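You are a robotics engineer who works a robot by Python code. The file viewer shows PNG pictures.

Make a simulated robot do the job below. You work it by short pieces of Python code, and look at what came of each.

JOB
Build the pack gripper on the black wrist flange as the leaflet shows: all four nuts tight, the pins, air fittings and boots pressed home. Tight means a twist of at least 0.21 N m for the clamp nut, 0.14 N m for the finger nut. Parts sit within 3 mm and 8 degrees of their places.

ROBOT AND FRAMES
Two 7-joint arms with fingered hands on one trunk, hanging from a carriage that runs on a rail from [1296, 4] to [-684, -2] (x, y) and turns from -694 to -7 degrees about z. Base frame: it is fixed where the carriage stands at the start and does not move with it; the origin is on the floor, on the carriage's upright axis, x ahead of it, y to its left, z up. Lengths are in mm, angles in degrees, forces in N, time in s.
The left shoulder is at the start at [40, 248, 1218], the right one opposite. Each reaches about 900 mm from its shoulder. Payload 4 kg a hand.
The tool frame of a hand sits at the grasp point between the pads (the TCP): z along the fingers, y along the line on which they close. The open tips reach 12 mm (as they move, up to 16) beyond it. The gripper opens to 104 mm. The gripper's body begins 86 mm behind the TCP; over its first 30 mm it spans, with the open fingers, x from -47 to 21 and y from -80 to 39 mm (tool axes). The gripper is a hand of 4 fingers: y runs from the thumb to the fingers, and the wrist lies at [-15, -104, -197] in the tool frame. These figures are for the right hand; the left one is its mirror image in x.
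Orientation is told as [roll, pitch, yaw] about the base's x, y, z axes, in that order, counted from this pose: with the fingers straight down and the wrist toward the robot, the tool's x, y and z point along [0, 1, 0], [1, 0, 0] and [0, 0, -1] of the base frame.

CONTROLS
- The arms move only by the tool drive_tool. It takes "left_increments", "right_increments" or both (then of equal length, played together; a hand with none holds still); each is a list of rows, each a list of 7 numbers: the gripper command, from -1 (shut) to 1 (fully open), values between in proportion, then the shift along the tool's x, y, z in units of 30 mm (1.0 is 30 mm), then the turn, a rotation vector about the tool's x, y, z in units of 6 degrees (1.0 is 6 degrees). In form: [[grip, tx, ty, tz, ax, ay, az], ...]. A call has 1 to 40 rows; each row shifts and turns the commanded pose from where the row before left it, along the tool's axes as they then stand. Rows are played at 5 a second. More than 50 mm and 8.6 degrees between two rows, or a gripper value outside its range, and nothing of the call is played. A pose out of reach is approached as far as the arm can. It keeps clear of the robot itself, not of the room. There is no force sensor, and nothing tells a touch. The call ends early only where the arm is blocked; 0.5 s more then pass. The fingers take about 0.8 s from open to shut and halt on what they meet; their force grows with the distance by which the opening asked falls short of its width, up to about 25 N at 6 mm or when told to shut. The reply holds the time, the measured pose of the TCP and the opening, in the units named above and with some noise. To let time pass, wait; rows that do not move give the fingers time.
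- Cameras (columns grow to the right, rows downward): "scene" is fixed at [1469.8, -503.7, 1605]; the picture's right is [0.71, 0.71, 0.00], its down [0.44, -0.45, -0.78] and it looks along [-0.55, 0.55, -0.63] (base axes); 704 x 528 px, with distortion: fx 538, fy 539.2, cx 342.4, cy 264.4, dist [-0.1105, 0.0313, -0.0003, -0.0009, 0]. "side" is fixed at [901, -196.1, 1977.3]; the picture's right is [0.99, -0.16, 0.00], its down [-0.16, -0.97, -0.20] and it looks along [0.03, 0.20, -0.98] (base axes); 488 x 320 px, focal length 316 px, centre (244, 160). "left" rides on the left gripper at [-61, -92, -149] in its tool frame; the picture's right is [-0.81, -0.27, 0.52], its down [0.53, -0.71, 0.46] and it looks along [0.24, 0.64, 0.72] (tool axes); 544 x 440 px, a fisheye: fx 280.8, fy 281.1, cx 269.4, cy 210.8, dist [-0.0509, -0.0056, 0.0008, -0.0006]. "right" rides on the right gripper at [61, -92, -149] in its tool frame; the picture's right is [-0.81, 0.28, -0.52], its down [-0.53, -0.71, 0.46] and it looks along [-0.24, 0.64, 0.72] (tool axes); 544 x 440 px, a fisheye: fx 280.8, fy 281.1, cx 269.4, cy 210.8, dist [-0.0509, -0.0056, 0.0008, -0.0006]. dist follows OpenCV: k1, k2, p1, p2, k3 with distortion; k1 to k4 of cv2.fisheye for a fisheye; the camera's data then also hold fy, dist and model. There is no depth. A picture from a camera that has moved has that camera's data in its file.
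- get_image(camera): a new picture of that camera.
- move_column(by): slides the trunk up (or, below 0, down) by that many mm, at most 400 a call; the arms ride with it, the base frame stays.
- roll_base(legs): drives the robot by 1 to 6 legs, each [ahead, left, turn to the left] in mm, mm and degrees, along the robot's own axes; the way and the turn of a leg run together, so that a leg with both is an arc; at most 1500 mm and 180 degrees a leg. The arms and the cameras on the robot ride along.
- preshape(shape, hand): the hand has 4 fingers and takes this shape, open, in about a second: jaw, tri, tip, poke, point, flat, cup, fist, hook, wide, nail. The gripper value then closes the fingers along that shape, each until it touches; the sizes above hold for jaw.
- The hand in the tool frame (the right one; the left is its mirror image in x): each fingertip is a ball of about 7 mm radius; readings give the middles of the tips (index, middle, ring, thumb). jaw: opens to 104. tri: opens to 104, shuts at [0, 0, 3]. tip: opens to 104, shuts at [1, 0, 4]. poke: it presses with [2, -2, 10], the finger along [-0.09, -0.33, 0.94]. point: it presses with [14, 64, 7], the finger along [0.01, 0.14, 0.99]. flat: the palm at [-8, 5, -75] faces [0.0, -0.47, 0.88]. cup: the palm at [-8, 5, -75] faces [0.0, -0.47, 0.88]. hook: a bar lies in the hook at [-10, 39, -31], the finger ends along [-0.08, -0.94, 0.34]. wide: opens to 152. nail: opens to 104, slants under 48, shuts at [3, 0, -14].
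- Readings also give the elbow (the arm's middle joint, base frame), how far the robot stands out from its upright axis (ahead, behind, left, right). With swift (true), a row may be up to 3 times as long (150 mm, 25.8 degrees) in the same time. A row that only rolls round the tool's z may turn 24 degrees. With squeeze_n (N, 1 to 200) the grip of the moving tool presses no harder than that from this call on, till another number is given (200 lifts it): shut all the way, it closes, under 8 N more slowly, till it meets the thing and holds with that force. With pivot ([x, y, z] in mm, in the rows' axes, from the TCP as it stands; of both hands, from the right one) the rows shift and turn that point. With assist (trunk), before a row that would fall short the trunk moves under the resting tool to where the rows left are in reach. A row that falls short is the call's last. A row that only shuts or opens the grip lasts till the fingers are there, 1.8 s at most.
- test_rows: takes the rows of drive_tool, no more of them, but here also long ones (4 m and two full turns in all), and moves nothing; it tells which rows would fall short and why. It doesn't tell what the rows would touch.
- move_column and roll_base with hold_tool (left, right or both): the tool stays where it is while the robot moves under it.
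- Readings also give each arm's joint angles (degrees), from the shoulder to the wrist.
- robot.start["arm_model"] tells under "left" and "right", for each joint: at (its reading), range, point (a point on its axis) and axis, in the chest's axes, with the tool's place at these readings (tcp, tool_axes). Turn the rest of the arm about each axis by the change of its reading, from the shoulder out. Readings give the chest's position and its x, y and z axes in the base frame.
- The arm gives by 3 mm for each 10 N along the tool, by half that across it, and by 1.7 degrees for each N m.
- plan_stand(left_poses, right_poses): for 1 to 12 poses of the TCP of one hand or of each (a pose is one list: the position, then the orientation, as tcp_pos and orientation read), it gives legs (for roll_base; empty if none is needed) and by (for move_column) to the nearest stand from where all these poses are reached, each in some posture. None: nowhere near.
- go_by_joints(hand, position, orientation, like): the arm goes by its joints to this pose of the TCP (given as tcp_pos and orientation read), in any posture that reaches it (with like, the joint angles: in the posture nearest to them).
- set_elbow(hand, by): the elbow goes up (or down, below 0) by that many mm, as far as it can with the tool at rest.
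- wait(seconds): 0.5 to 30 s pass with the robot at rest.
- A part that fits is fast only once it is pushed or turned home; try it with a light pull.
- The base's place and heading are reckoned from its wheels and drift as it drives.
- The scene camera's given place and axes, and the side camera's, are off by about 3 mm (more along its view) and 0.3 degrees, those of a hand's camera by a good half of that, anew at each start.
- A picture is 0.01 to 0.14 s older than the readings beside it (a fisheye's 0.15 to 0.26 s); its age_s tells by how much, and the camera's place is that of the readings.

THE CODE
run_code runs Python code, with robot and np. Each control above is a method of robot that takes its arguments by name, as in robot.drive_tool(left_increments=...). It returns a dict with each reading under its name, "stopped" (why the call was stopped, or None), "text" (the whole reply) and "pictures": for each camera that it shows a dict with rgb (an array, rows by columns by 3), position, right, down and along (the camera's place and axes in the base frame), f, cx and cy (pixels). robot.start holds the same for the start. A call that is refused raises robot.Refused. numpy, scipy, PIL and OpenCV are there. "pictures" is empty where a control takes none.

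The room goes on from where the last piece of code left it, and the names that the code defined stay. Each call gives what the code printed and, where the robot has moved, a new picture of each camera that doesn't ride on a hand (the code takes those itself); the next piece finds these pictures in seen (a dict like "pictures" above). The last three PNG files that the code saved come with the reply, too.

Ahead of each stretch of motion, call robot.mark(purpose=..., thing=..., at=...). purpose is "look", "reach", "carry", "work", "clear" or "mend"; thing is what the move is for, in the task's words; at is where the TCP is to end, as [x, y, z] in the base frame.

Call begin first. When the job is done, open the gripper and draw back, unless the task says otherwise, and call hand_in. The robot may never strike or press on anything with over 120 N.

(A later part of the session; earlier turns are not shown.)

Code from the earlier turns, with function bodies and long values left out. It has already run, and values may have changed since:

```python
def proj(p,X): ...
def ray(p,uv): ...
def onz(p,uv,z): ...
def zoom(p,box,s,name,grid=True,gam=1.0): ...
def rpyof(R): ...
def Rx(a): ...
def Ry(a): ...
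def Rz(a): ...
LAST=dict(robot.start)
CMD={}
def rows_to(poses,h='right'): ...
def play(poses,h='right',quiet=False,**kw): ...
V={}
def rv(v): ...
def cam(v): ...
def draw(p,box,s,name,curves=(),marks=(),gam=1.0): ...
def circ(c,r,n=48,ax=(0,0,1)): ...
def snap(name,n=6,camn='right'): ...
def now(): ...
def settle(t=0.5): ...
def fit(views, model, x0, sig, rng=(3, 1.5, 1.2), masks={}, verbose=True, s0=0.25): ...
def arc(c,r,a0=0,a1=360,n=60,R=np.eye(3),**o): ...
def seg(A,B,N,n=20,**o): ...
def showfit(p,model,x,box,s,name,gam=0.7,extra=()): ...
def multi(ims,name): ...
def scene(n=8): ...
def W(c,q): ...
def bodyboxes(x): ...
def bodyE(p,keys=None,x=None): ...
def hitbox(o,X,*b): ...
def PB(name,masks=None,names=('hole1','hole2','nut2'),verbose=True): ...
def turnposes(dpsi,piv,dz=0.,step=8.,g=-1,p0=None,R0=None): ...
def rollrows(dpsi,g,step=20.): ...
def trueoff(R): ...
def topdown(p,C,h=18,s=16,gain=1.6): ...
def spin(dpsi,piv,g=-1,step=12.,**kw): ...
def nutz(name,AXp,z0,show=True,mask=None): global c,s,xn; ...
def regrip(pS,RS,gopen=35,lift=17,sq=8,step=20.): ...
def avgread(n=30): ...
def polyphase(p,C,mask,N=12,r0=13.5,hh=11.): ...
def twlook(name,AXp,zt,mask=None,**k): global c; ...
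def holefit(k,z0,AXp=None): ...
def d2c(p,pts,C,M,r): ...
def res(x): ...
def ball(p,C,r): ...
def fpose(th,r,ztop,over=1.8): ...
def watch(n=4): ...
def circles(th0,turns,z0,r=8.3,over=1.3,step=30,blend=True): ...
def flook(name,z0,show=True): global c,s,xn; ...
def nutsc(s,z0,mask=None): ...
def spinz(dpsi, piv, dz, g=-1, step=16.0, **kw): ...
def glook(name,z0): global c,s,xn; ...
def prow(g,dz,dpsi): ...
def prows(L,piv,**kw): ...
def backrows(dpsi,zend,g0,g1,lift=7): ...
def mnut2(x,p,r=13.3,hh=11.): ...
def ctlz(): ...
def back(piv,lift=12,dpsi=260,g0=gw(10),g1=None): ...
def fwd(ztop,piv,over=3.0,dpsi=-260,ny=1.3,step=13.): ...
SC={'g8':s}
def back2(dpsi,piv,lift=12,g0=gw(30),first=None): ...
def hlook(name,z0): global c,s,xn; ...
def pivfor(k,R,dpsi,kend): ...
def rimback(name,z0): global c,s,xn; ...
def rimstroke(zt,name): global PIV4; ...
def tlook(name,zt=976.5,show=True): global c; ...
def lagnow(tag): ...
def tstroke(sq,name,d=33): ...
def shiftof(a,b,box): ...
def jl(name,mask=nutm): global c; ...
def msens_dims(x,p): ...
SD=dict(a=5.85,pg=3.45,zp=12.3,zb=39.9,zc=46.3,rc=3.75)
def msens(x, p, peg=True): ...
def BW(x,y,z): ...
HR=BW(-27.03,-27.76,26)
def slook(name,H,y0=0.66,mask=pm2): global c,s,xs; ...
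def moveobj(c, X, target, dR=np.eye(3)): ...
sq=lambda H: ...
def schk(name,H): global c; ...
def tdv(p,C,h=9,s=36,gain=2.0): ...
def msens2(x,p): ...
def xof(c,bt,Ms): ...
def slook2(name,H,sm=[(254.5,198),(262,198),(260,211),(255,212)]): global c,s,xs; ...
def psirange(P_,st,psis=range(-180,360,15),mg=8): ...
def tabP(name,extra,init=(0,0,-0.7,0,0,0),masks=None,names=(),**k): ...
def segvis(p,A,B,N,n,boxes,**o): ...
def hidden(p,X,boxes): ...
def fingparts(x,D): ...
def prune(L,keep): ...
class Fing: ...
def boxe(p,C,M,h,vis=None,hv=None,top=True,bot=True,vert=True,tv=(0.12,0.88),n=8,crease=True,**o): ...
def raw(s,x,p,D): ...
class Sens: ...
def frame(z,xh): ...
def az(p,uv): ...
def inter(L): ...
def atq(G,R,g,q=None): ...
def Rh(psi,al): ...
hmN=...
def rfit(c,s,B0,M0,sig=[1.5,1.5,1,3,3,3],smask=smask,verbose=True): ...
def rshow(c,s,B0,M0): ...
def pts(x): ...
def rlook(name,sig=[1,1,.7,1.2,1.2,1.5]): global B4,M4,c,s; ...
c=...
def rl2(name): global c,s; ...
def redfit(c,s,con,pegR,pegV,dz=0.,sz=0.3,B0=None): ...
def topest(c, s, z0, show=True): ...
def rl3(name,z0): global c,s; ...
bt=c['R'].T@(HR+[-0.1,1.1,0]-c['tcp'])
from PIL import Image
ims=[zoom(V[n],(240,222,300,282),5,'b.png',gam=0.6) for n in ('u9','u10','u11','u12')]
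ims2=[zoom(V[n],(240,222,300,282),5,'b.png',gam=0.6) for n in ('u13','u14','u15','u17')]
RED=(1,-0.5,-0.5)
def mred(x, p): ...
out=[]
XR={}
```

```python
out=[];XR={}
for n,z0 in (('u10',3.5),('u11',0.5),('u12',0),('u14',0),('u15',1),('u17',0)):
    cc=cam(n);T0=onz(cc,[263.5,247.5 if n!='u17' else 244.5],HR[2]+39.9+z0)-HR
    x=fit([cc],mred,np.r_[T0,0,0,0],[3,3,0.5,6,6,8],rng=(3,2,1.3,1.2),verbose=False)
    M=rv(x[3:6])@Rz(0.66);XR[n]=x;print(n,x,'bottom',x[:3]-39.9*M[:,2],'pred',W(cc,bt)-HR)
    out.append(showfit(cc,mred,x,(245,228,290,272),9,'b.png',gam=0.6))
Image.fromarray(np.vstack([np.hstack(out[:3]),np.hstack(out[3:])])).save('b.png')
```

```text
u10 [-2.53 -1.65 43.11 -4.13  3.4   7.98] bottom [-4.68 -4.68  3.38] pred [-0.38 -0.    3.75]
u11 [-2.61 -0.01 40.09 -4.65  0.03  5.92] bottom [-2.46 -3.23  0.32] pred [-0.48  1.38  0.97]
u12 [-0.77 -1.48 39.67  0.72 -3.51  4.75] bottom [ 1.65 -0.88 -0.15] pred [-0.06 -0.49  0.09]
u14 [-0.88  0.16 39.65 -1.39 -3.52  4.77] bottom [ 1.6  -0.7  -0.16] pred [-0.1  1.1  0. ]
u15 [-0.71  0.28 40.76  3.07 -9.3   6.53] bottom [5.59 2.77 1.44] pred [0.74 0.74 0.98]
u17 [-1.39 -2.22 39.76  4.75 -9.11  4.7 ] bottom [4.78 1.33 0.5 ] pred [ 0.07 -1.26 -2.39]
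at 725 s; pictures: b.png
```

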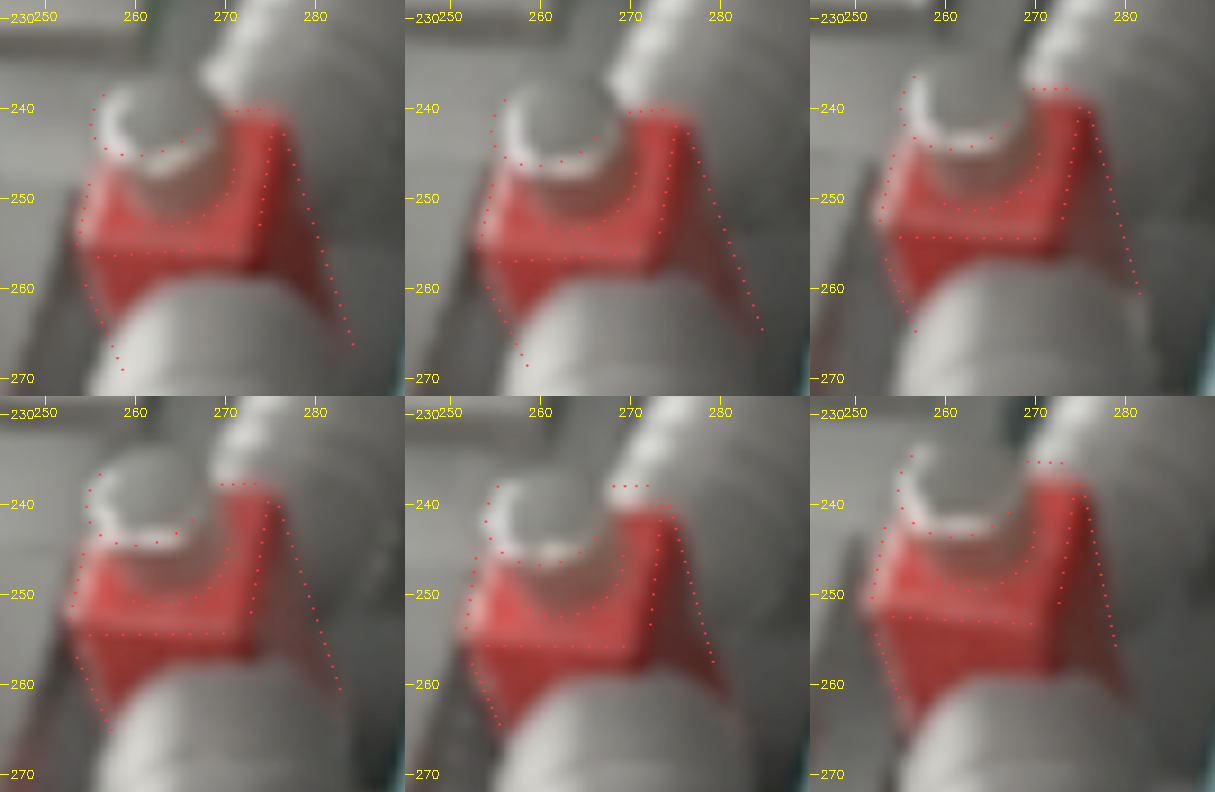

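```python
c=cam('u17');tips=np.array(LAST['right_fingertips']);pc=(tips[0]+tips[3])/2;PC=W(c,pc);print(pc,PC-HR)
cur=[]
for al,col in ((0,(255,0,0)),(15,(255,160,0)),(30,(0,255,0)),(45,(0,120,255))):
    M=Rx(al)
    B=PC+M@(HR-PC)
    Q=np.vstack([B+(sq(HR)-HR)*0.88@M.T]+[seg(B+M@[sx*3.7,sy*3.7,0],B+M@[sx*3.7,sy*3.7,12.3],[0,0,1],8)[0] for sx,sy in((-1,1),(-1,-1),(1,-1))]+[B+M@[0,0,12.3]+(sq(HR)-HR)*1.39@M.T])
    cur.append((Q,col))
draw(c,(215,180,335,320),7,'b.png',cur,gam=0.7)
print(rpyof(Rx(-45)@CMD['right'][1]),rpyof(Rx(45)@CMD['right'][1]))
draw(SC['u17'],(205,170,275,230),14,'c.png',[],marks=[W(c,t) for t in tips],gam=0.7);print(tips)
```

```text
[  3.25  -4.35 -13.7 ] [ 0.27 -3.78 24.46]
[-0.51 -3.79 -0.11] [89.48  0.11 -3.79]
[[  3.3   5.5 -12.8]
 [ -7.6  -1.7 -58.5]
 [-24.8  -4.2 -66.3]
 [  3.2 -14.2 -14.6]]
at 725 s; pictures: b.png, c.png
```

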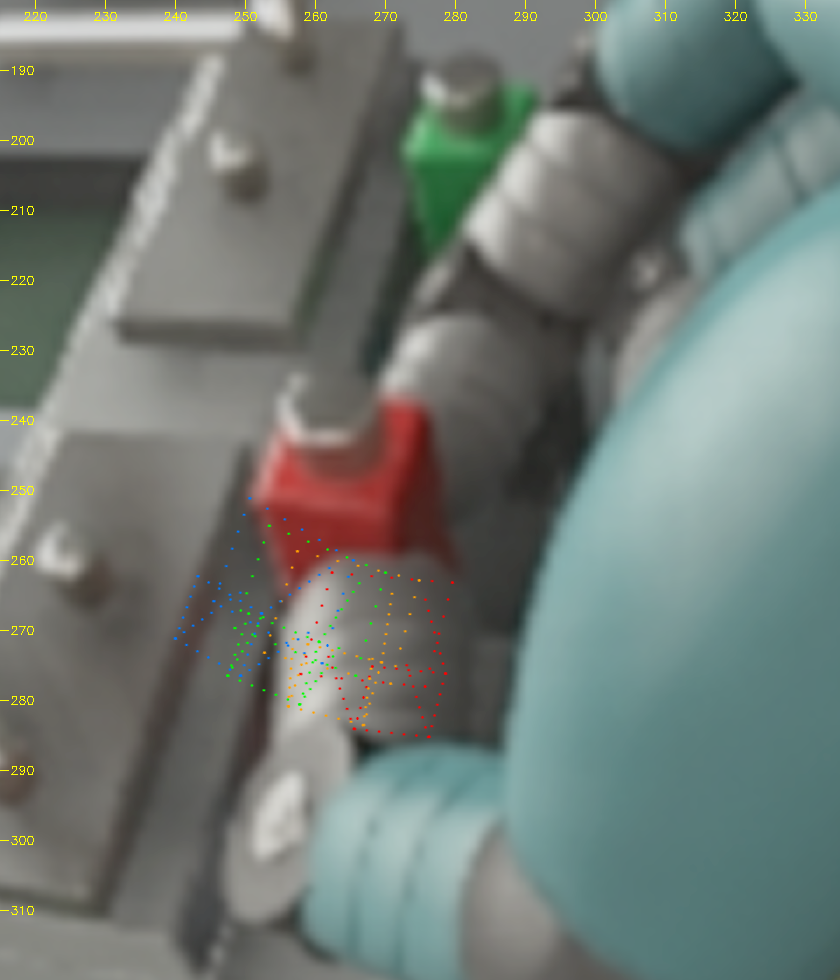

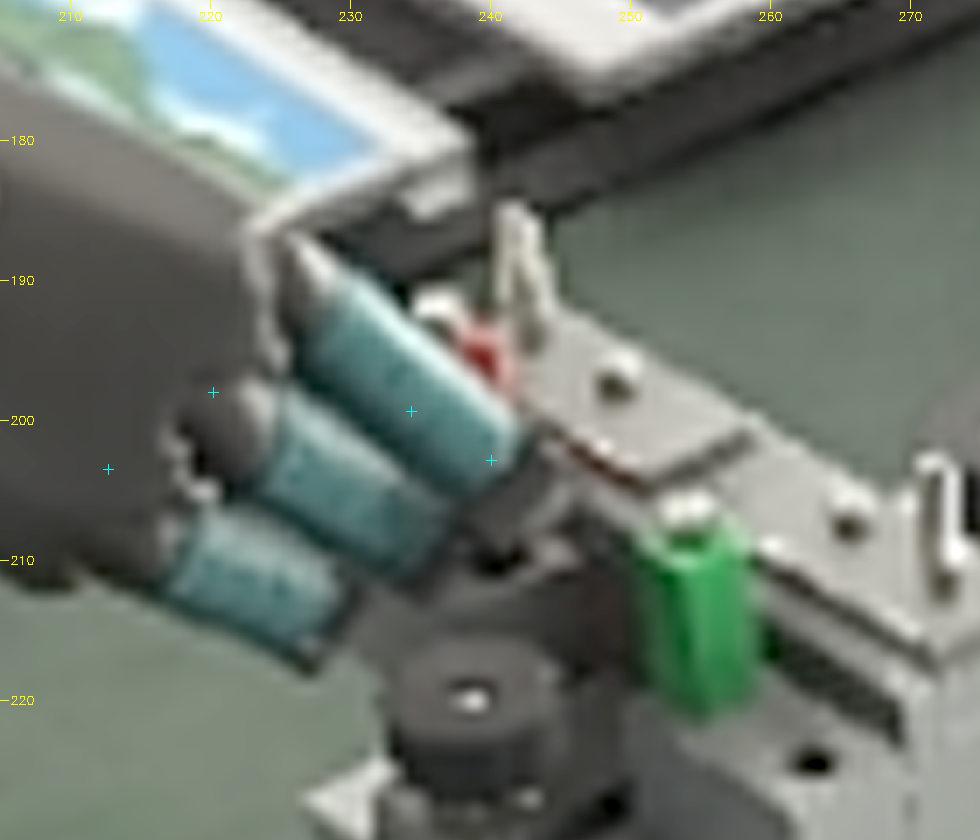

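```python
s=SC['u17']
Tt=lambda X:c['R'].T@(X-c['tcp'])
for uv in ((306,200),(310,195),(284,225)):
    d=ray(c,uv);o=c['position']
    for xt in (3,6,9):
        # meet with the plane tool x = xt
        t=(xt-Tt(o)[0])/(c['R'].T@d)[0];X=o+t*d;print(uv,xt,Tt(X),proj(s,X))
```

```text
(306, 200) 3 [  3.    31.04 -36.26] [[239.04 203.13]]
(306, 200) 6 [  6.    24.68 -42.03] [[236.13 199.73]]
(306, 200) 9 [  9.    18.32 -47.79] [[233.21 196.32]]
(310, 195) 3 [  3.    33.14 -39.73] [[238.45 202.87]]
(310, 195) 6 [  6.    26.68 -45.31] [[235.55 199.47]]
(310, 195) 9 [  9.    20.21 -50.89] [[232.66 196.06]]
(284, 225) 3 [  3.    21.73 -15.59] [[243.37 205.21]]
(284, 225) 6 [  6.    15.85 -22.43] [[240.29 201.76]]
(284, 225) 9 [  9.     9.98 -29.26] [[237.2 198.3]]
at 725 s; pictures: none, as the robot has not moved
```

```python
robot.mark(purpose='mend',thing='red sensor',at=[638,24,987])
def pivh(da,d,n=3,pt=(3.2,-4.3,-11.5)):
    p,R,g=CMD['right'];X=p+R@np.array(pt);ps=[]
    for i in range(1,n+1):
        dR=Rx(da*i/n);ps.append((X+np.array(d)*i/n+dR@(p-X),dR@R,g))
    return ps
ps=pivh(-15,[0,1.0,-0.6]);print(robot.test_rows(right_increments=rows_to(ps))['text'][:60])
play(ps,quiet=True);settle(0.8)
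def rl4(name,box=(225,215,305,300)):
    global c,s
    snap(name,8);s=scene(20);SC[name]=s;c=PB(name,masks=[hmN],names=(),verbose=False)
    t=np.array(LAST['right_fingertips'])
    print('pinch-HR',W(c,[3.2,-4.3,-11.5])-HR,'rpy',rpyof(c['R']),'read-ctl',now()[0]-ctlz(),t[0],t[3],LAST['right_joint angles'])
    multi([draw(c,box,8,'b.png',[(sq(HR),(0,255,255)),(HR+[0,0,39.9]+(sq(HR)-HR)*1.39,(0,255,255))],gam=0.6),draw(s,(228,184,252,216),18,'b.png',[sq(HR),circ(HR+[0,0,46.3],3.75,16)],gam=0.8)],'b.png')
rl4('u18')
```

```text
every row is in reach
right fingertips at the last pose, as 
pinch-HR [ 0.5  -0.39 22.46] rpy [29.57 -3.3  -1.9 ] read-ctl [ 0.47  0.69 -0.76] [  4.1   6.  -14.3] [  3.2 -14.2 -14.6] [-35.7, 4.2, -88.2, 73.7, -83.1, -91.8, 156.0]
at 727 s; pictures: scene, side, b.png
```

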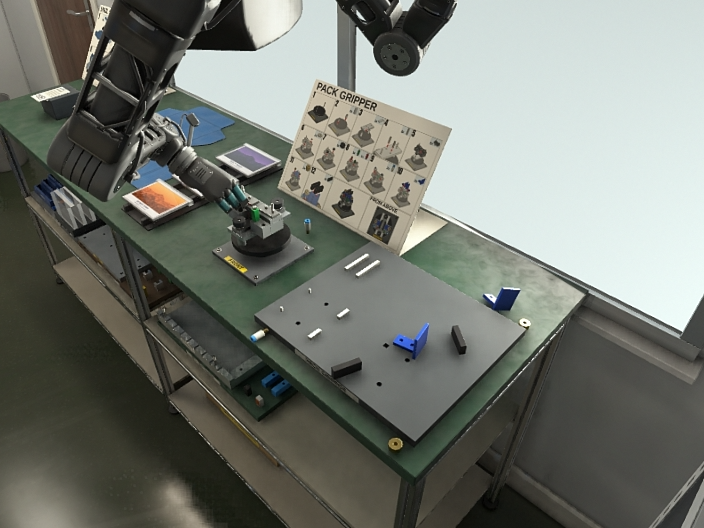

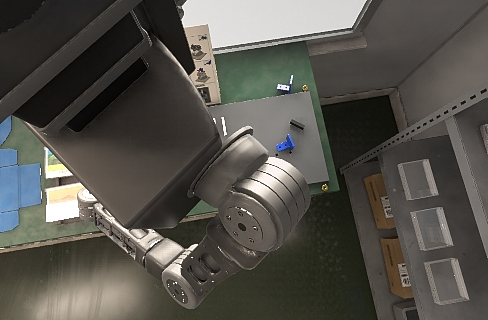

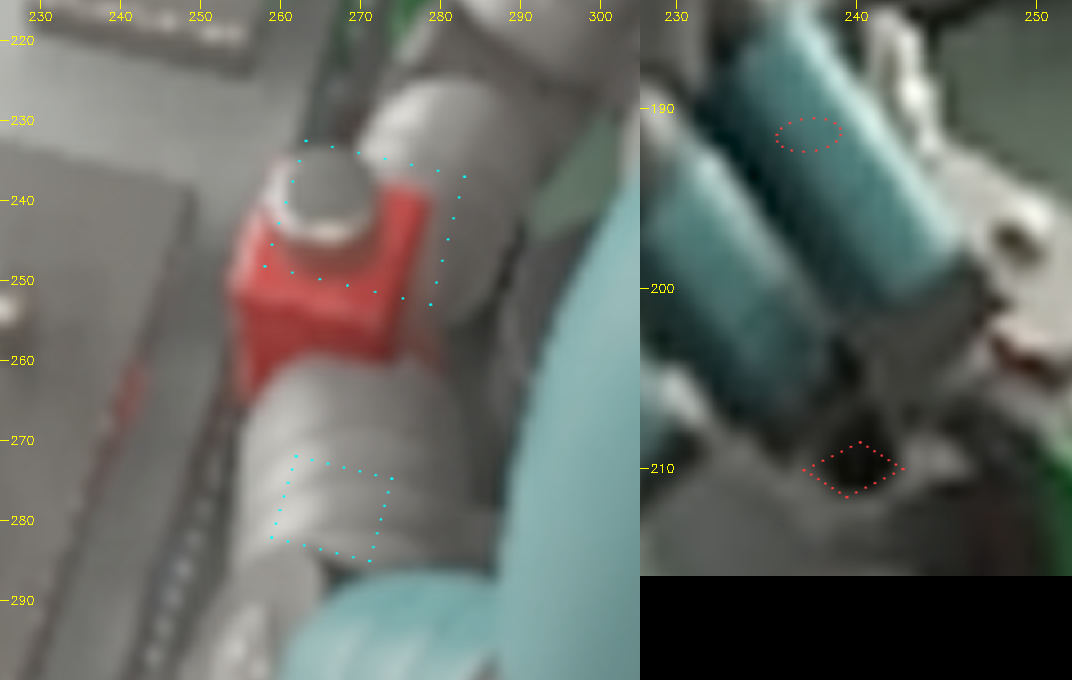

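```python
p,R,g=CMD['right'];CM0=[p.copy(),R,g]
CMD['right']=[p+[0,-0.4,-1.2],R,g];ps=[tuple(CMD['right'])]+pivh(-15,[0,-0.6,-0.9]);CMD['right']=CM0
play(ps,quiet=True);settle(0.8);rl4('u19')
```

```text
pinch-HR [ 0.36 -2.39 20.88] rpy [14.51 -3.69 -0.89] read-ctl [ 0.85 -0.8  -0.45] [  4.1   6.  -14.3] [  3.2 -14.2 -14.6] [-38.4, 0.5, -83.8, 75.4, -77.7, -95.2, 141.0]
at 729 s; pictures: scene, side, b.png
```

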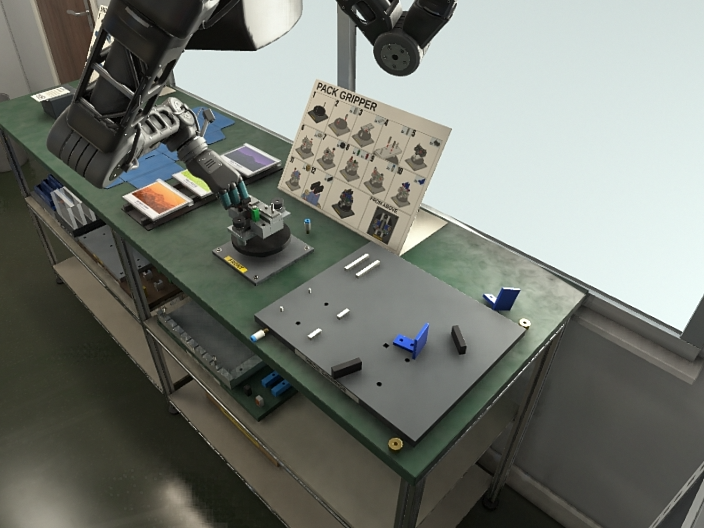

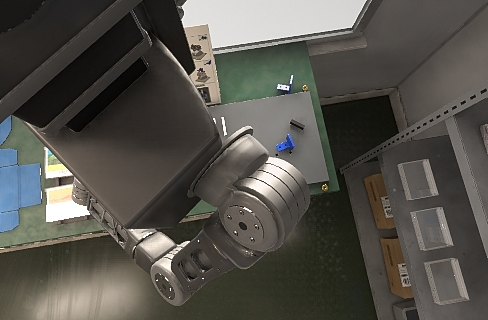

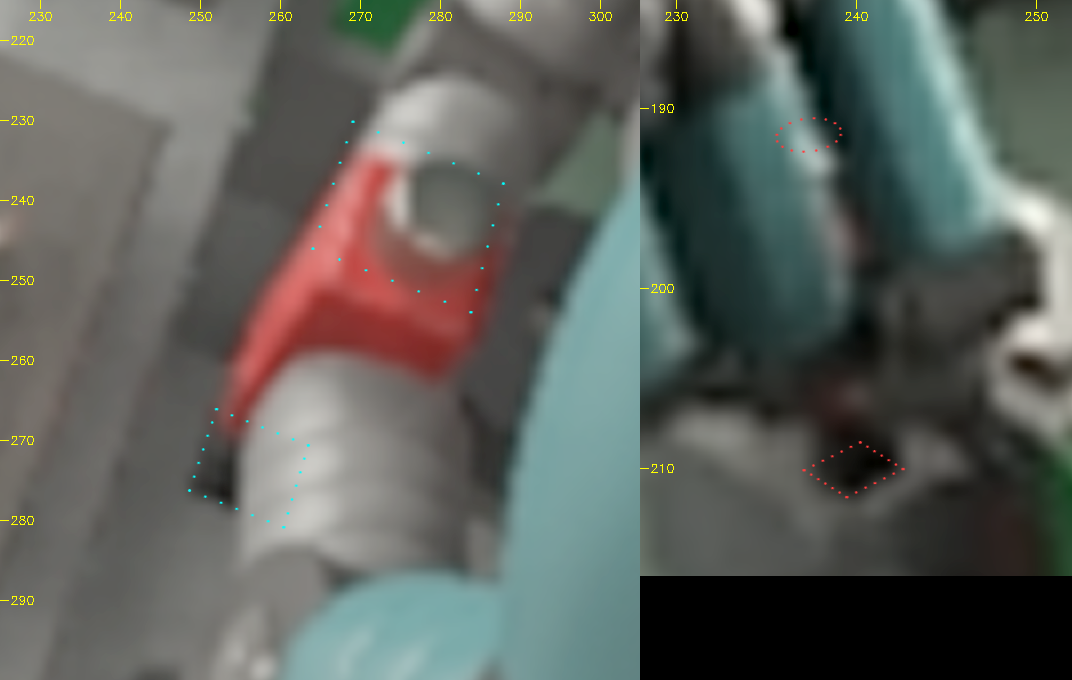

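```python
neg=tuple(-np.array(RED))
def mred2(x,p):
    T=HR+np.array(x[:3]);M=rv(x[3:6])@Rz(0.66);a=SD['a'];f=lambda *q:T+M@np.array(q,float)
    return [seg(f(-a,-4.3,0),f(-a,4.3,0),M@[-1,0,-1],9,pol=-1,thr=2),
      seg(f(-4.8,-a,0),f(1.3,-a,0),M@[0,-1,0],7,ch=neg,thr=2),
      seg(f(-a,-a,-1.5),f(-a,-a,-7),M@[-1,-1,0],6,ch=neg,thr=2),
      seg(f(a,5.0,0),f(a,3.0,0),M@[1,0,0],4,ch=neg,thr=3),
      seg(f(a,a,-2.5),f(a,a,-25),M@[1,1,0],16,ch=neg,thr=3),
      seg(f(-4.5,a,-27.6),f(4.5,a,-27.6),M@[0,1,-1],9,ch=neg,thr=3),
      seg(f(-a,a,-2.5),f(-a,a,-11),M@[-1,-1,0],8,pol=-1,thr=3)]
x=fit([c],mred2,[-1,0,38,0,0,0],[3,3,3,6,6,8],rng=(3,2,1.3,1.2))
M=rv(x[3:6])@Rz(0.66);print('bottom',x[:3]-39.9*M[:,2])
B=HR+x[:3]-39.9*M[:,2]
multi([zoom(c,(240,228,295,285),11,'b.png',gam=0.5),showfit(c,mred2,x,(240,228,295,285),11,'b.png',gam=0.5,extra=[(sq(HR),(0,255,255)),(B+(sq(HR)-HR)*0.88@rv(x[3:6]).T,(0,255,0))])],'b.png')
```

```text
fit [-0.26 -1.51 37.29  0.87 -5.2   0.08] sd [0.99 0.27 1.29 0.4  1.39 0.64] n [9, 7, 6, 4, 16, 9, 8] med|r| [0.2, 0.23, 0.36, 0.1, 0.08, 0.04, 0.13]
bottom [ 3.36 -0.9  -2.44]
at 729 s; pictures: b.png
```

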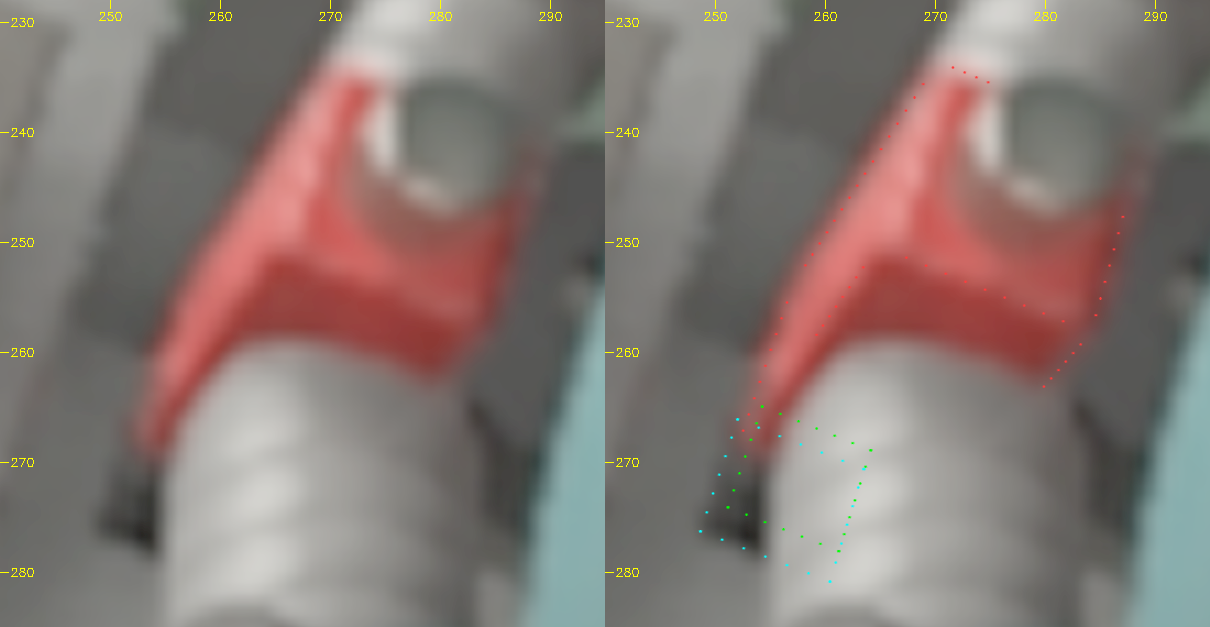

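```python
for uv in ((252.8,269.5),(265.8,250.4),(283.5,257.3)):
    d=ray(c,uv);o=c['position']-HR
    print(uv,[o+d*(xx-o[0])/d[0] for xx in (-6.85,-5.85,-4.85)])
s=SC['u19']
def sbox(z): return HR+[0,0,z]+(sq(HR)-HR)*1.39
multi([draw(s,(232,198,248,215),30,'b.png',[(sq(HR),(0,255,255)),(sbox(12.3),(255,255,0)),(sbox(9.3),(0,255,0))],gam=0.5),zoom(s,(232,198,248,215),30,'b.png',gam=0.5)],'b.png')
```

```text
(252.8, 269.5) [array([-6.85,  4.61, 14.37]), array([-5.85,  4.42, 12.73]), array([-4.85,  4.24, 11.08])]
(265.8, 250.4) [array([-6.85,  3.9 , 38.11]), array([-5.85,  3.71, 36.73]), array([-4.85,  3.52, 35.35])]
(283.5, 257.3) [array([-6.85, -6.54, 38.4 ]), array([-5.85, -6.85, 37.02]), array([-4.85, -7.16, 35.64])]
at 729 s; pictures: b.png
```

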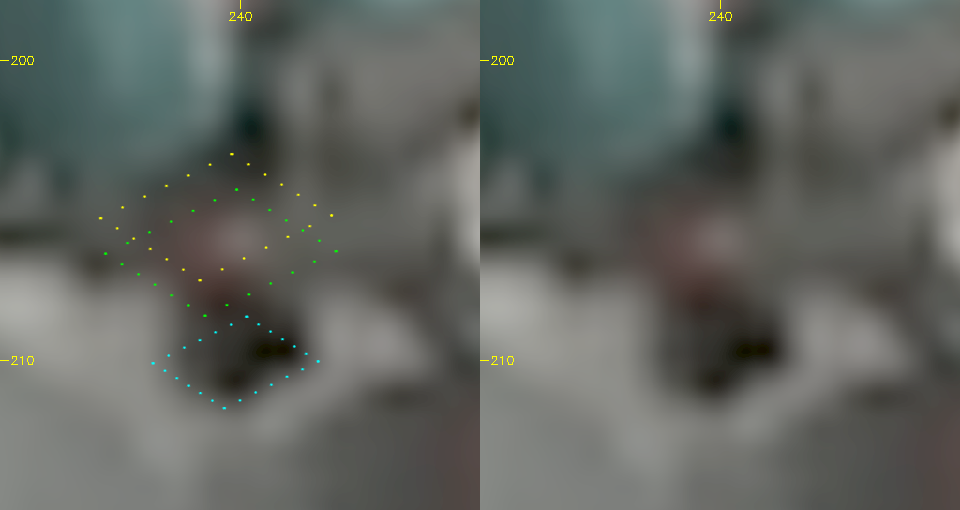

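```python
robot.mark(purpose='carry',thing='red sensor',at=[638,27,977])
p,R,g=CMD['right']
play([(p+[0,0.5,-1.3],R,g),(p+[0,0.9,-2.7],R,g),(p+[0,0.9,-4],R,g)],quiet=True);settle(0.8);rl4('u20')
```

```text
pinch-HR [ 0.41 -1.51 16.57] rpy [14.43 -3.72 -0.84] read-ctl [ 1.12 -0.08  0.25] [  3.5   7.  -14.5] [  3.1 -10.9 -15.8] [-38.1, 0.1, -83.6, 74.5, -77.5, -94.9, 141.4]
at 731 s; pictures: scene, side, b.png
```

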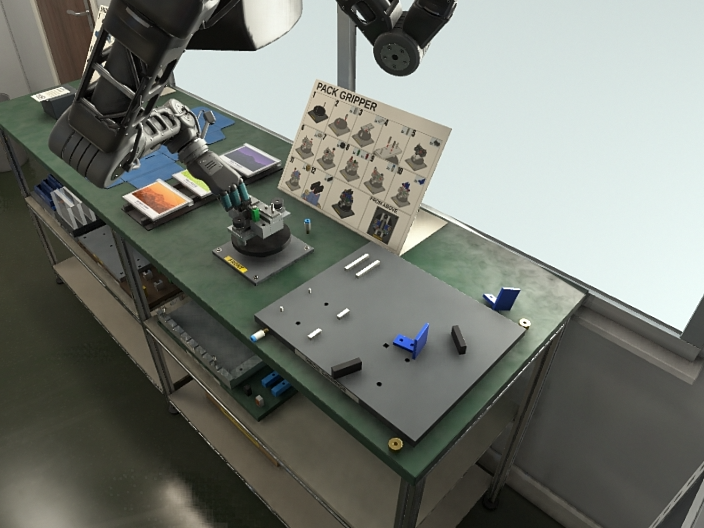

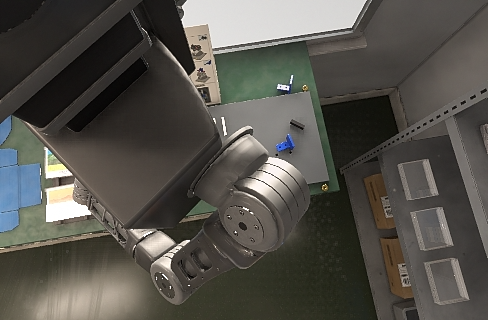

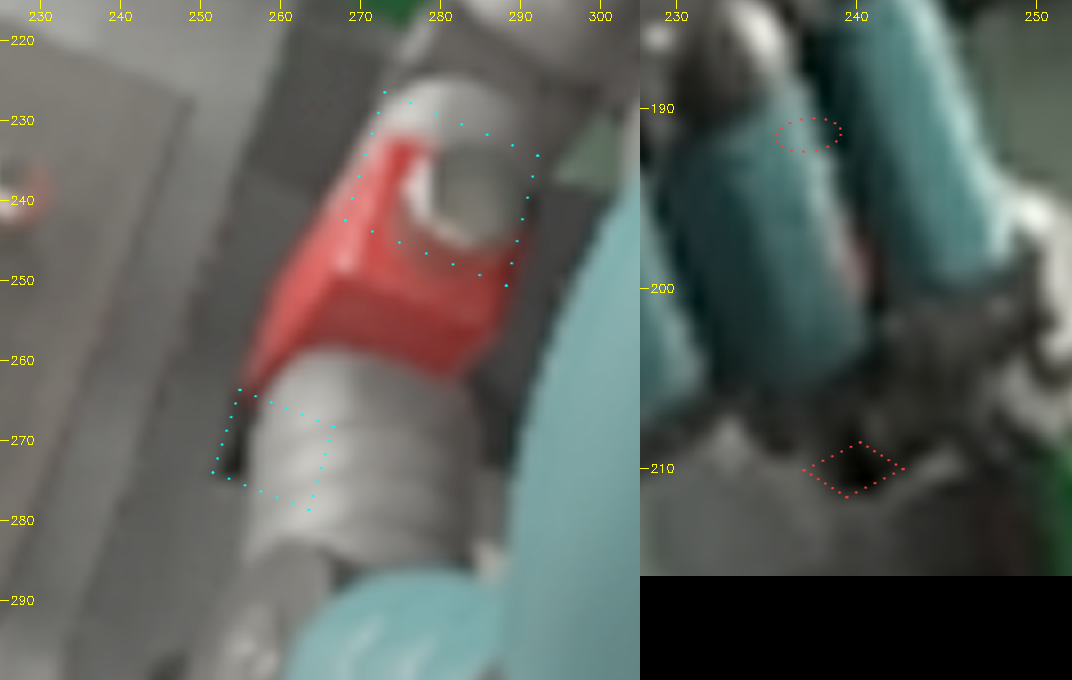

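```python
def fitred(c,z,sz=0.3,x0=(-2,0,0,-5,0)):
    x=fit([c],mred2,[x0[0],x0[1],z,x0[2],x0[3],x0[4]],[4,3,sz,6,8,8],rng=(4,2,1.3,1.2))
    M=rv(x[3:6])@Rz(0.66);B=HR+x[:3]-39.9*M[:,2];print(' bottom',B-HR)
    return x,B
x9,B9=fitred(cam('u19'),39.6)
x,B=fitred(c,39.3,x0=(-4,-1,0,-10,0))
multi([zoom(c,(240,228,295,285),11,'b.png',gam=0.5),showfit(c,mred2,x,(240,228,295,285),11,'b.png',gam=0.5,extra=[(sq(HR),(0,255,255)),(B+(sq(HR)-HR)*0.88@rv(x[3:6]).T,(0,255,0))])],'b.png')
s=SC['u20']
multi([draw(s,(232,192,250,215),28,'c.png',[(sq(HR),(0,255,255)),(B+(sq(HR)-HR)*0.88@rv(x[3:6]).T,(0,255,0)),(B+([0,0,12.3]+(sq(HR)-HR)*1.39)@rv(x[3:6]).T,(255,255,0)),(B+([0,0,39.9]+(sq(HR)-HR)*1.39)@rv(x[3:6]).T,(255,255,0))],gam=0.5),zoom(s,(232,192,250,215),28,'c.png',gam=0.5)],'c.png')
```

```text
fit [-1.99 -1.12 39.55  0.59 -4.51  0.08] sd [0.25 0.12 0.3  0.34 1.27 0.64] n [9, 7, 6, 4, 16, 9, 8] med|r| [0.18, 0.31, 0.71, 0.09, 0.03, 0.07, 0.17]
 bottom [ 1.15 -0.71 -0.22]
fit [-3.04 -0.84 39.22  1.11 -8.51 -1.08] sd [0.26 0.13 0.3  0.38 1.39 0.7 ] n [9, 7, 6, 4, 16, 9, 8] med|r| [0.14, 0.51, 0.52, 0.33, 0.13, 0.12, 0.16]
 bottom [ 2.87 -0.12 -0.23]
at 731 s; pictures: b.png, c.png
```

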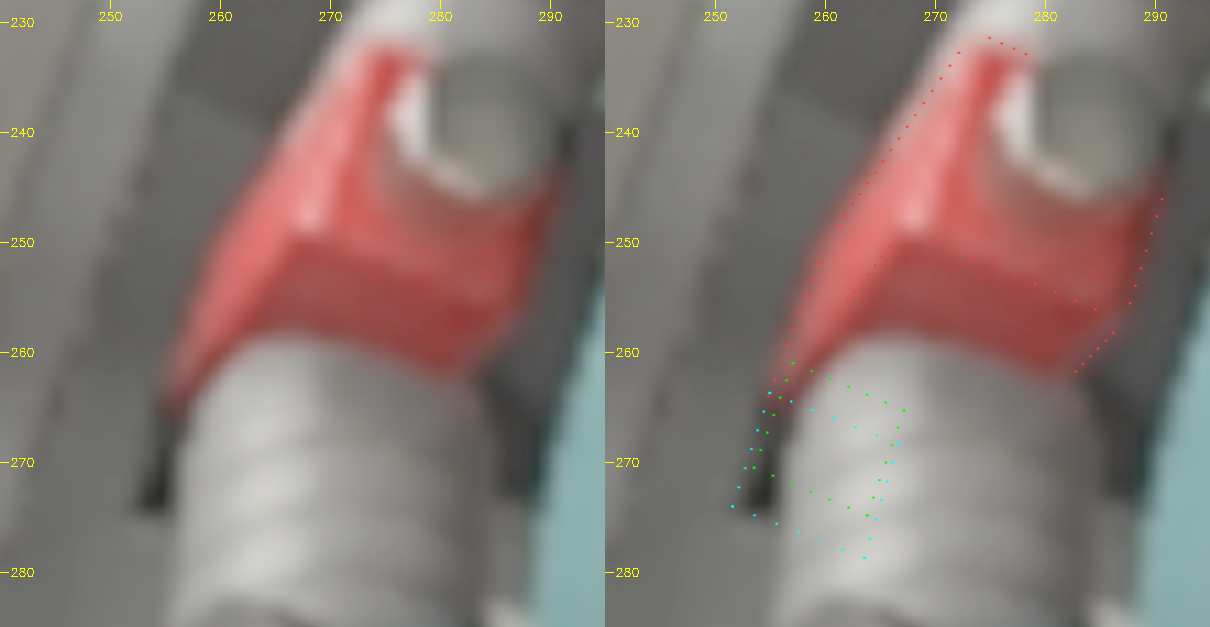

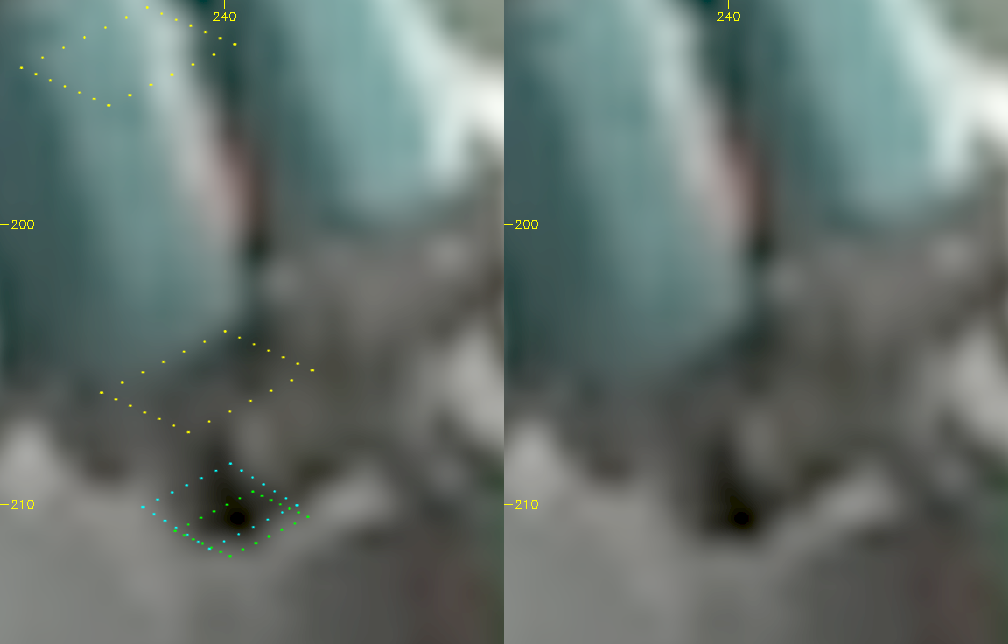

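```python
robot.mark(purpose='mend',thing='red sensor',at=[637,27,983])
p,R,g=CMD['right'];off=c['tcp']-p;Bc=B-off
print('tips',[W(c,t)-HR for t in np.array(LAST['right_fingertips'])[[0,3]]])
ps=[(p+[0,0,1.2],R,g),(p+[0,0,2.4],R,g)]
for f in (0.5,1):
    dR=Ry(5*f);ps.append((Bc+[-1.5*f,0,2.4]+dR@(p-Bc),dR@R,g))
play(ps,quiet=True);settle(0.8);cprev=c;rl4('u21')
bt2=cprev['R'].T@(B-cprev['tcp']);print('rigid pred',W(c,bt2)-HR)
```

```text
tips [array([11.48, -2.13, 20.28]), array([-6.46, -2.58, 20.27])]
pinch-HR [ 0.47 -0.89 18.43] rpy [14.09  1.11 -0.92] read-ctl [ 1.   -0.51  0.63] [  3.5   7.  -14.5] [  3.1 -10.9 -15.8] [-38.6, 2.4, -82.7, 79.8, -74.3, -92.0, 139.3]
rigid pred [1.51 0.41 1.48]
at 733 s; pictures: scene, side, b.png
```

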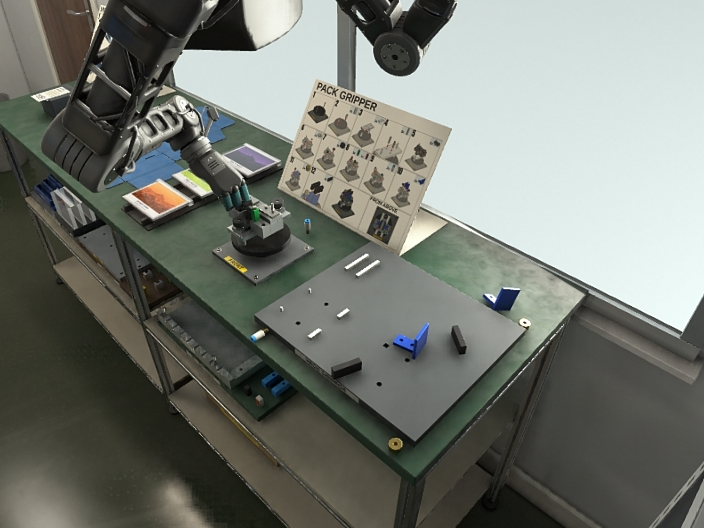

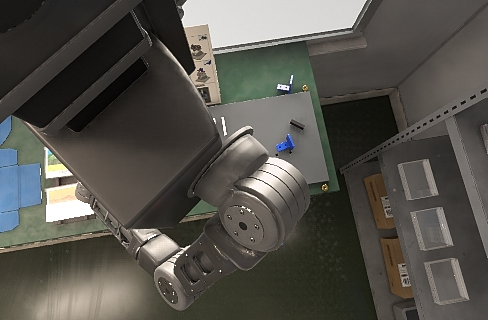

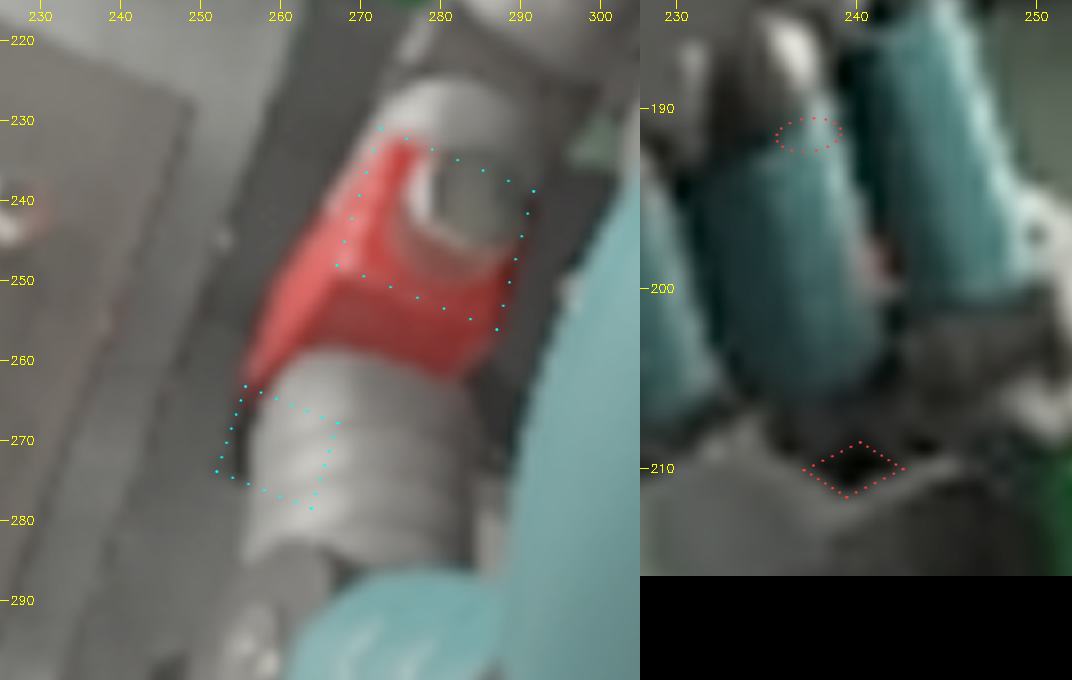

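```python
x,B=fitred(c,41.2,x0=(-1,0,0,-4,0))
multi([zoom(c,(240,228,295,285),11,'b.png',gam=0.5),showfit(c,mred2,x,(240,228,295,285),11,'b.png',gam=0.5,extra=[(sq(HR),(0,255,255)),(B+(sq(HR)-HR)*0.88@rv(x[3:6]).T,(0,255,0))])],'b.png')
s=SC['u21']
multi([draw(s,(232,192,250,215),28,'c.png',[(sq(HR),(0,255,255)),(B+(sq(HR)-HR)*0.88@rv(x[3:6]).T,(0,255,0)),(B+([0,0,12.3]+(sq(HR)-HR)*1.39)@rv(x[3:6]).T,(255,255,0)),(B+([0,0,39.9]+(sq(HR)-HR)*1.39)@rv(x[3:6]).T,(255,255,0))],gam=0.5),zoom(s,(232,192,250,215),28,'c.png',gam=0.5)],'c.png')
print('tips',[W(c,t)-HR for t in np.array(LAST['right_fingertips'])[[0,3]]])
for n in ('u19','u20','u21'):
    g_=V[n]['rgb'].mean(2);print(n);print(np.round(g_[262:280,248:260]).astype(int))
```

```text
fit [-1.17 -0.08 41.11  0.67 -3.68 -0.53] sd [0.22 0.13 0.3  0.37 1.33 0.73] n [8, 7, 6, 4, 16, 9, 8] med|r| [0.17, 0.47, 0.43, 0.15, 0.12, 0.13, 0.22]
 bottom [1.4  0.38 1.29]
tips [array([11.82, -1.52, 21.2 ]), array([-6.07, -1.93, 22.71])]
u19
[[ 40  42  43  43  45  47  59  76  83  67  51  57]
 [ 42  43  43  44  44  48  58  68  69  54  57  79]
 [ 42  43  43  44  45  51  59  61  53  51  74 102]
 [ 43  43  43  43  46  52  55  52  45  60  89 116]
 [ 44  44  44  41  44  53  52  45  52  78 105 124]
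 [ 44  46  44  39  41  51  48  41  59  95 116 128]
 [ 45  46  44  39  38  45  42  40  64 100 120 131]
 [ 46  47  43  38  35  38  39  47  74 106 123 132]
 [ 46  45  39  34  33  33  31  48  80 110 124 132]
 [ 46  45  36  30  31  29  25  51  89 113 123 128]
 [ 46  44  33  25  25  23  23  56  97 115 121 126]
 [ 46  42  31  23  20  15  19  57  99 115 121 128]
 [ 44  36  26  21  20  14  18  56  98 116 124 133]
 [ 42  30  21  18  18  13  18  57 101 119 127 135]
 [ 43  29  20  15  12   8  18  61 106 122 128 133]
 [ 47  39  32  25  18   9  19  64 110 124 126 128]
 [ 51  51  50  47  40  27  28  67 111 120 122 127]
 [ 53  56  57  57  54  47  49  75 110 116 122 131]]
u20
[[ 42  41  40  40  40  40  40  43  48  50  42  49]
 [ 43  42  42  42  42  41  38  39  42  40  42  67]
 [ 44  43  43  43  44  42  34  32  33  33  54  87]
 [ 45  45  44  45  45  42  30  25  27  36  71 104]
 [ 46  45  45  46  46  42  29  22  24  38  80 113]
 [ 46  46  47  46  45  40  28  23  24  43  85 117]
 [ 47  47  47  47  45  38  28  21  28  58  94 120]
 [ 47  47  47  48  46  39  27  18  37  77 105 123]
 [ 47  47  47  48  44  35  24  15  41  85 111 122]
 [ 48  49  49  48  43  29  18  14  43  88 110 120]
 [ 48  49  50  49  41  24  14  13  44  89 110 120]
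 [ 48  49  50  47  38  19  10  13  45  89 113 123]
 [ 48  49  49  45  35  20  14  21  50  91 113 126]
 [ 49  50  50  49  44  39  35  38  58  94 115 126]
 [ 50  51  52  54  57  57  55  54  68  99 116 124]
 [ 51  53  54  56  59  60  60  62  76 101 114 120]
 [ 52  53  54  56  56  58  58  63  77  99 110 117]
 [ 52  53  54  55  57  57  58  63  78  98 111 121]]
u21
[[ 39  39  40  40  39  39  39  42  51  57  47  52]
 [ 42  41  40  40  40  40  39  40  41  40  39  63]
 [ 44  42  42  41  41  40  38  36  33  32  46  79]
 [ 44  43  42  42  42  41  35  30  27  37  68 100]
 [ 45  44  43  43  43  41  34  27  23  39  80 112]
 [ 45  44  44  44  44  42  33  25  22  43  85 115]
 [ 45  44  44  45  44  40  30  21  28  58  94 119]
 [ 46  45  45  46  44  38  26  17  37  77 105 122]
 [ 46  45  45  46  46  41  28  18  43  86 110 121]
 [ 47  46  47  46  45  41  29  19  45  90 111 120]
 [ 47  48  47  46  43  37  28  20  46  92 113 121]
 [ 48  49  48  45  40  35  29  20  46  92 115 124]
 [ 49  49  50  48  44  39  32  23  46  91 116 127]
 [ 49  50  51  51  50  48  42  36  54  94 117 127]
 [ 50  51  52  53  54  55  54  53  68 101 120 126]
 [ 51  52  53  54  56  58  60  64  79 106 118 123]
 [ 53  53  53  55  57  57  59  65  80 104 115 121]
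 [ 54  54  55  56  58  58  59  66  82 105 117 125]]
at 733 s; pictures: b.png, c.png
```

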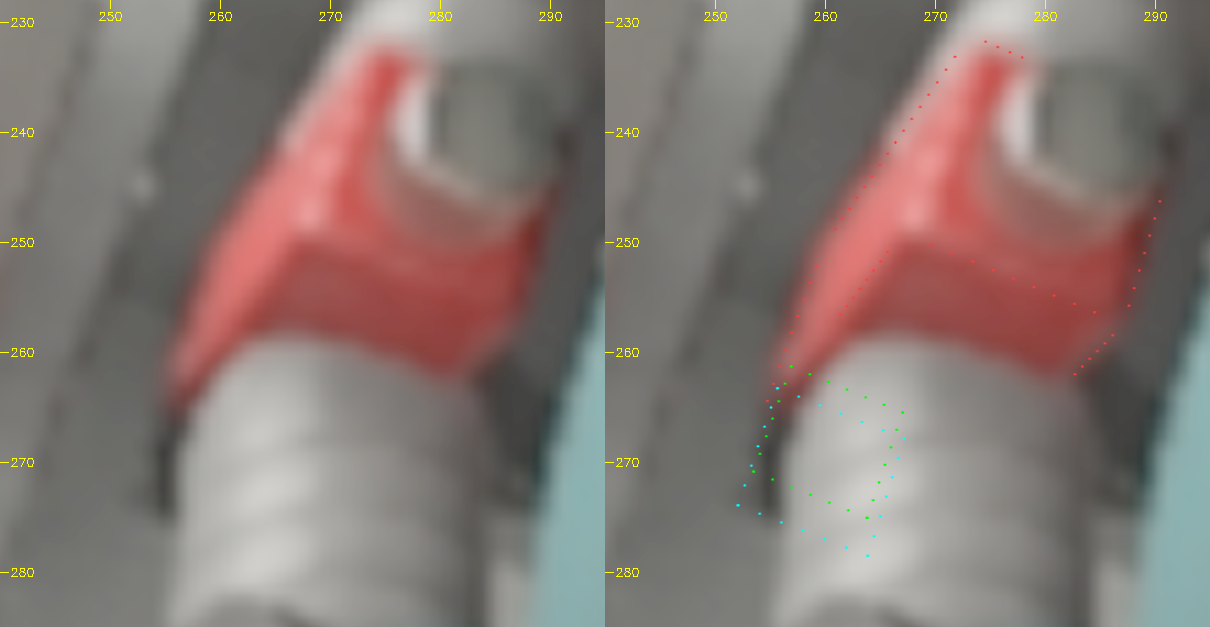

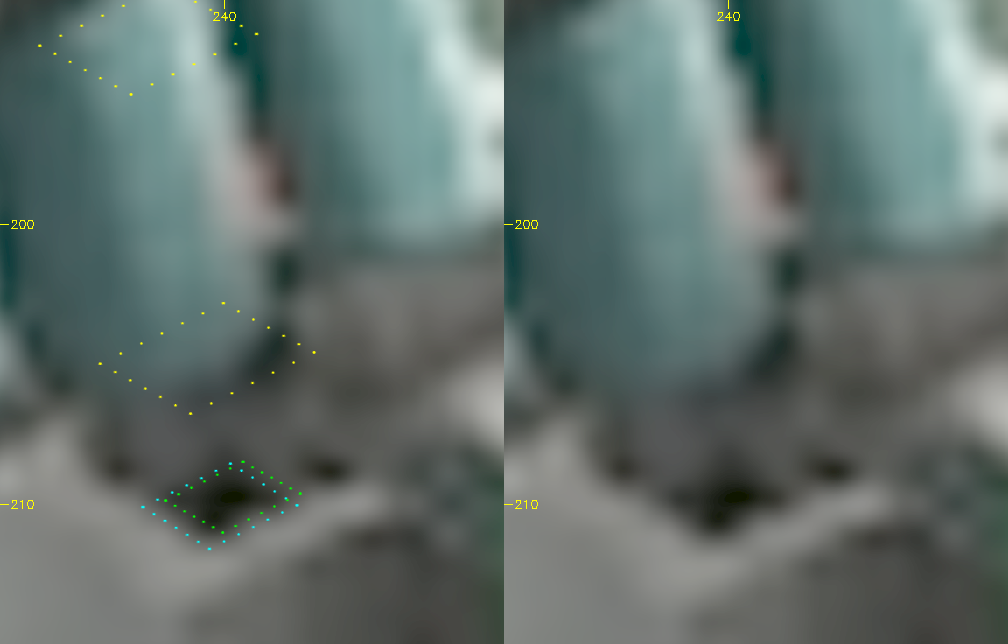

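```python
bt2=c['R'].T@(B-c['tcp']);Mt=c['R'].T@rv(x[3:6])
robot.mark(purpose='carry',thing='red sensor',at=[636,27,976])
p,R,g=CMD['right']
play([(p+[-0.6,-0.3,-0.4],R,g),(p+[-1.1,-0.4,-0.8],R,g)],quiet=True);settle(0.8);rl4('u22');print('rigid pred',W(c,bt2)-HR)
x,B=fitred(c,(W(c,bt2)-HR)[2]+39.8,x0=(-2,0,0,-4,0))
zoom(c,(240,228,295,285),11,'c.png',gam=0.5);
```

```text
pinch-HR [-0.49 -1.66 17.73] rpy [14.1   1.03 -1.  ] read-ctl [ 1.63 -0.52  0.16] [  3.5   7.  -14.5] [  0.4 -12.4 -14.9] [-38.6, 2.3, -82.7, 79.5, -74.3, -91.9, 139.5]
rigid pred [ 0.46 -0.39  0.59]
fit [-2.61 -1.58 40.29  1.14 -5.4   1.26] sd [0.22 0.13 0.3  0.37 1.16 0.75] n [8, 7, 6, 4, 16, 9, 8] med|r| [0.04, 0.18, 0.41, 0.2, 0.2, 0.06, 0.09]
 bottom [ 1.14 -0.74  0.57]
at 734 s; pictures: scene, side, b.png, c.png
```

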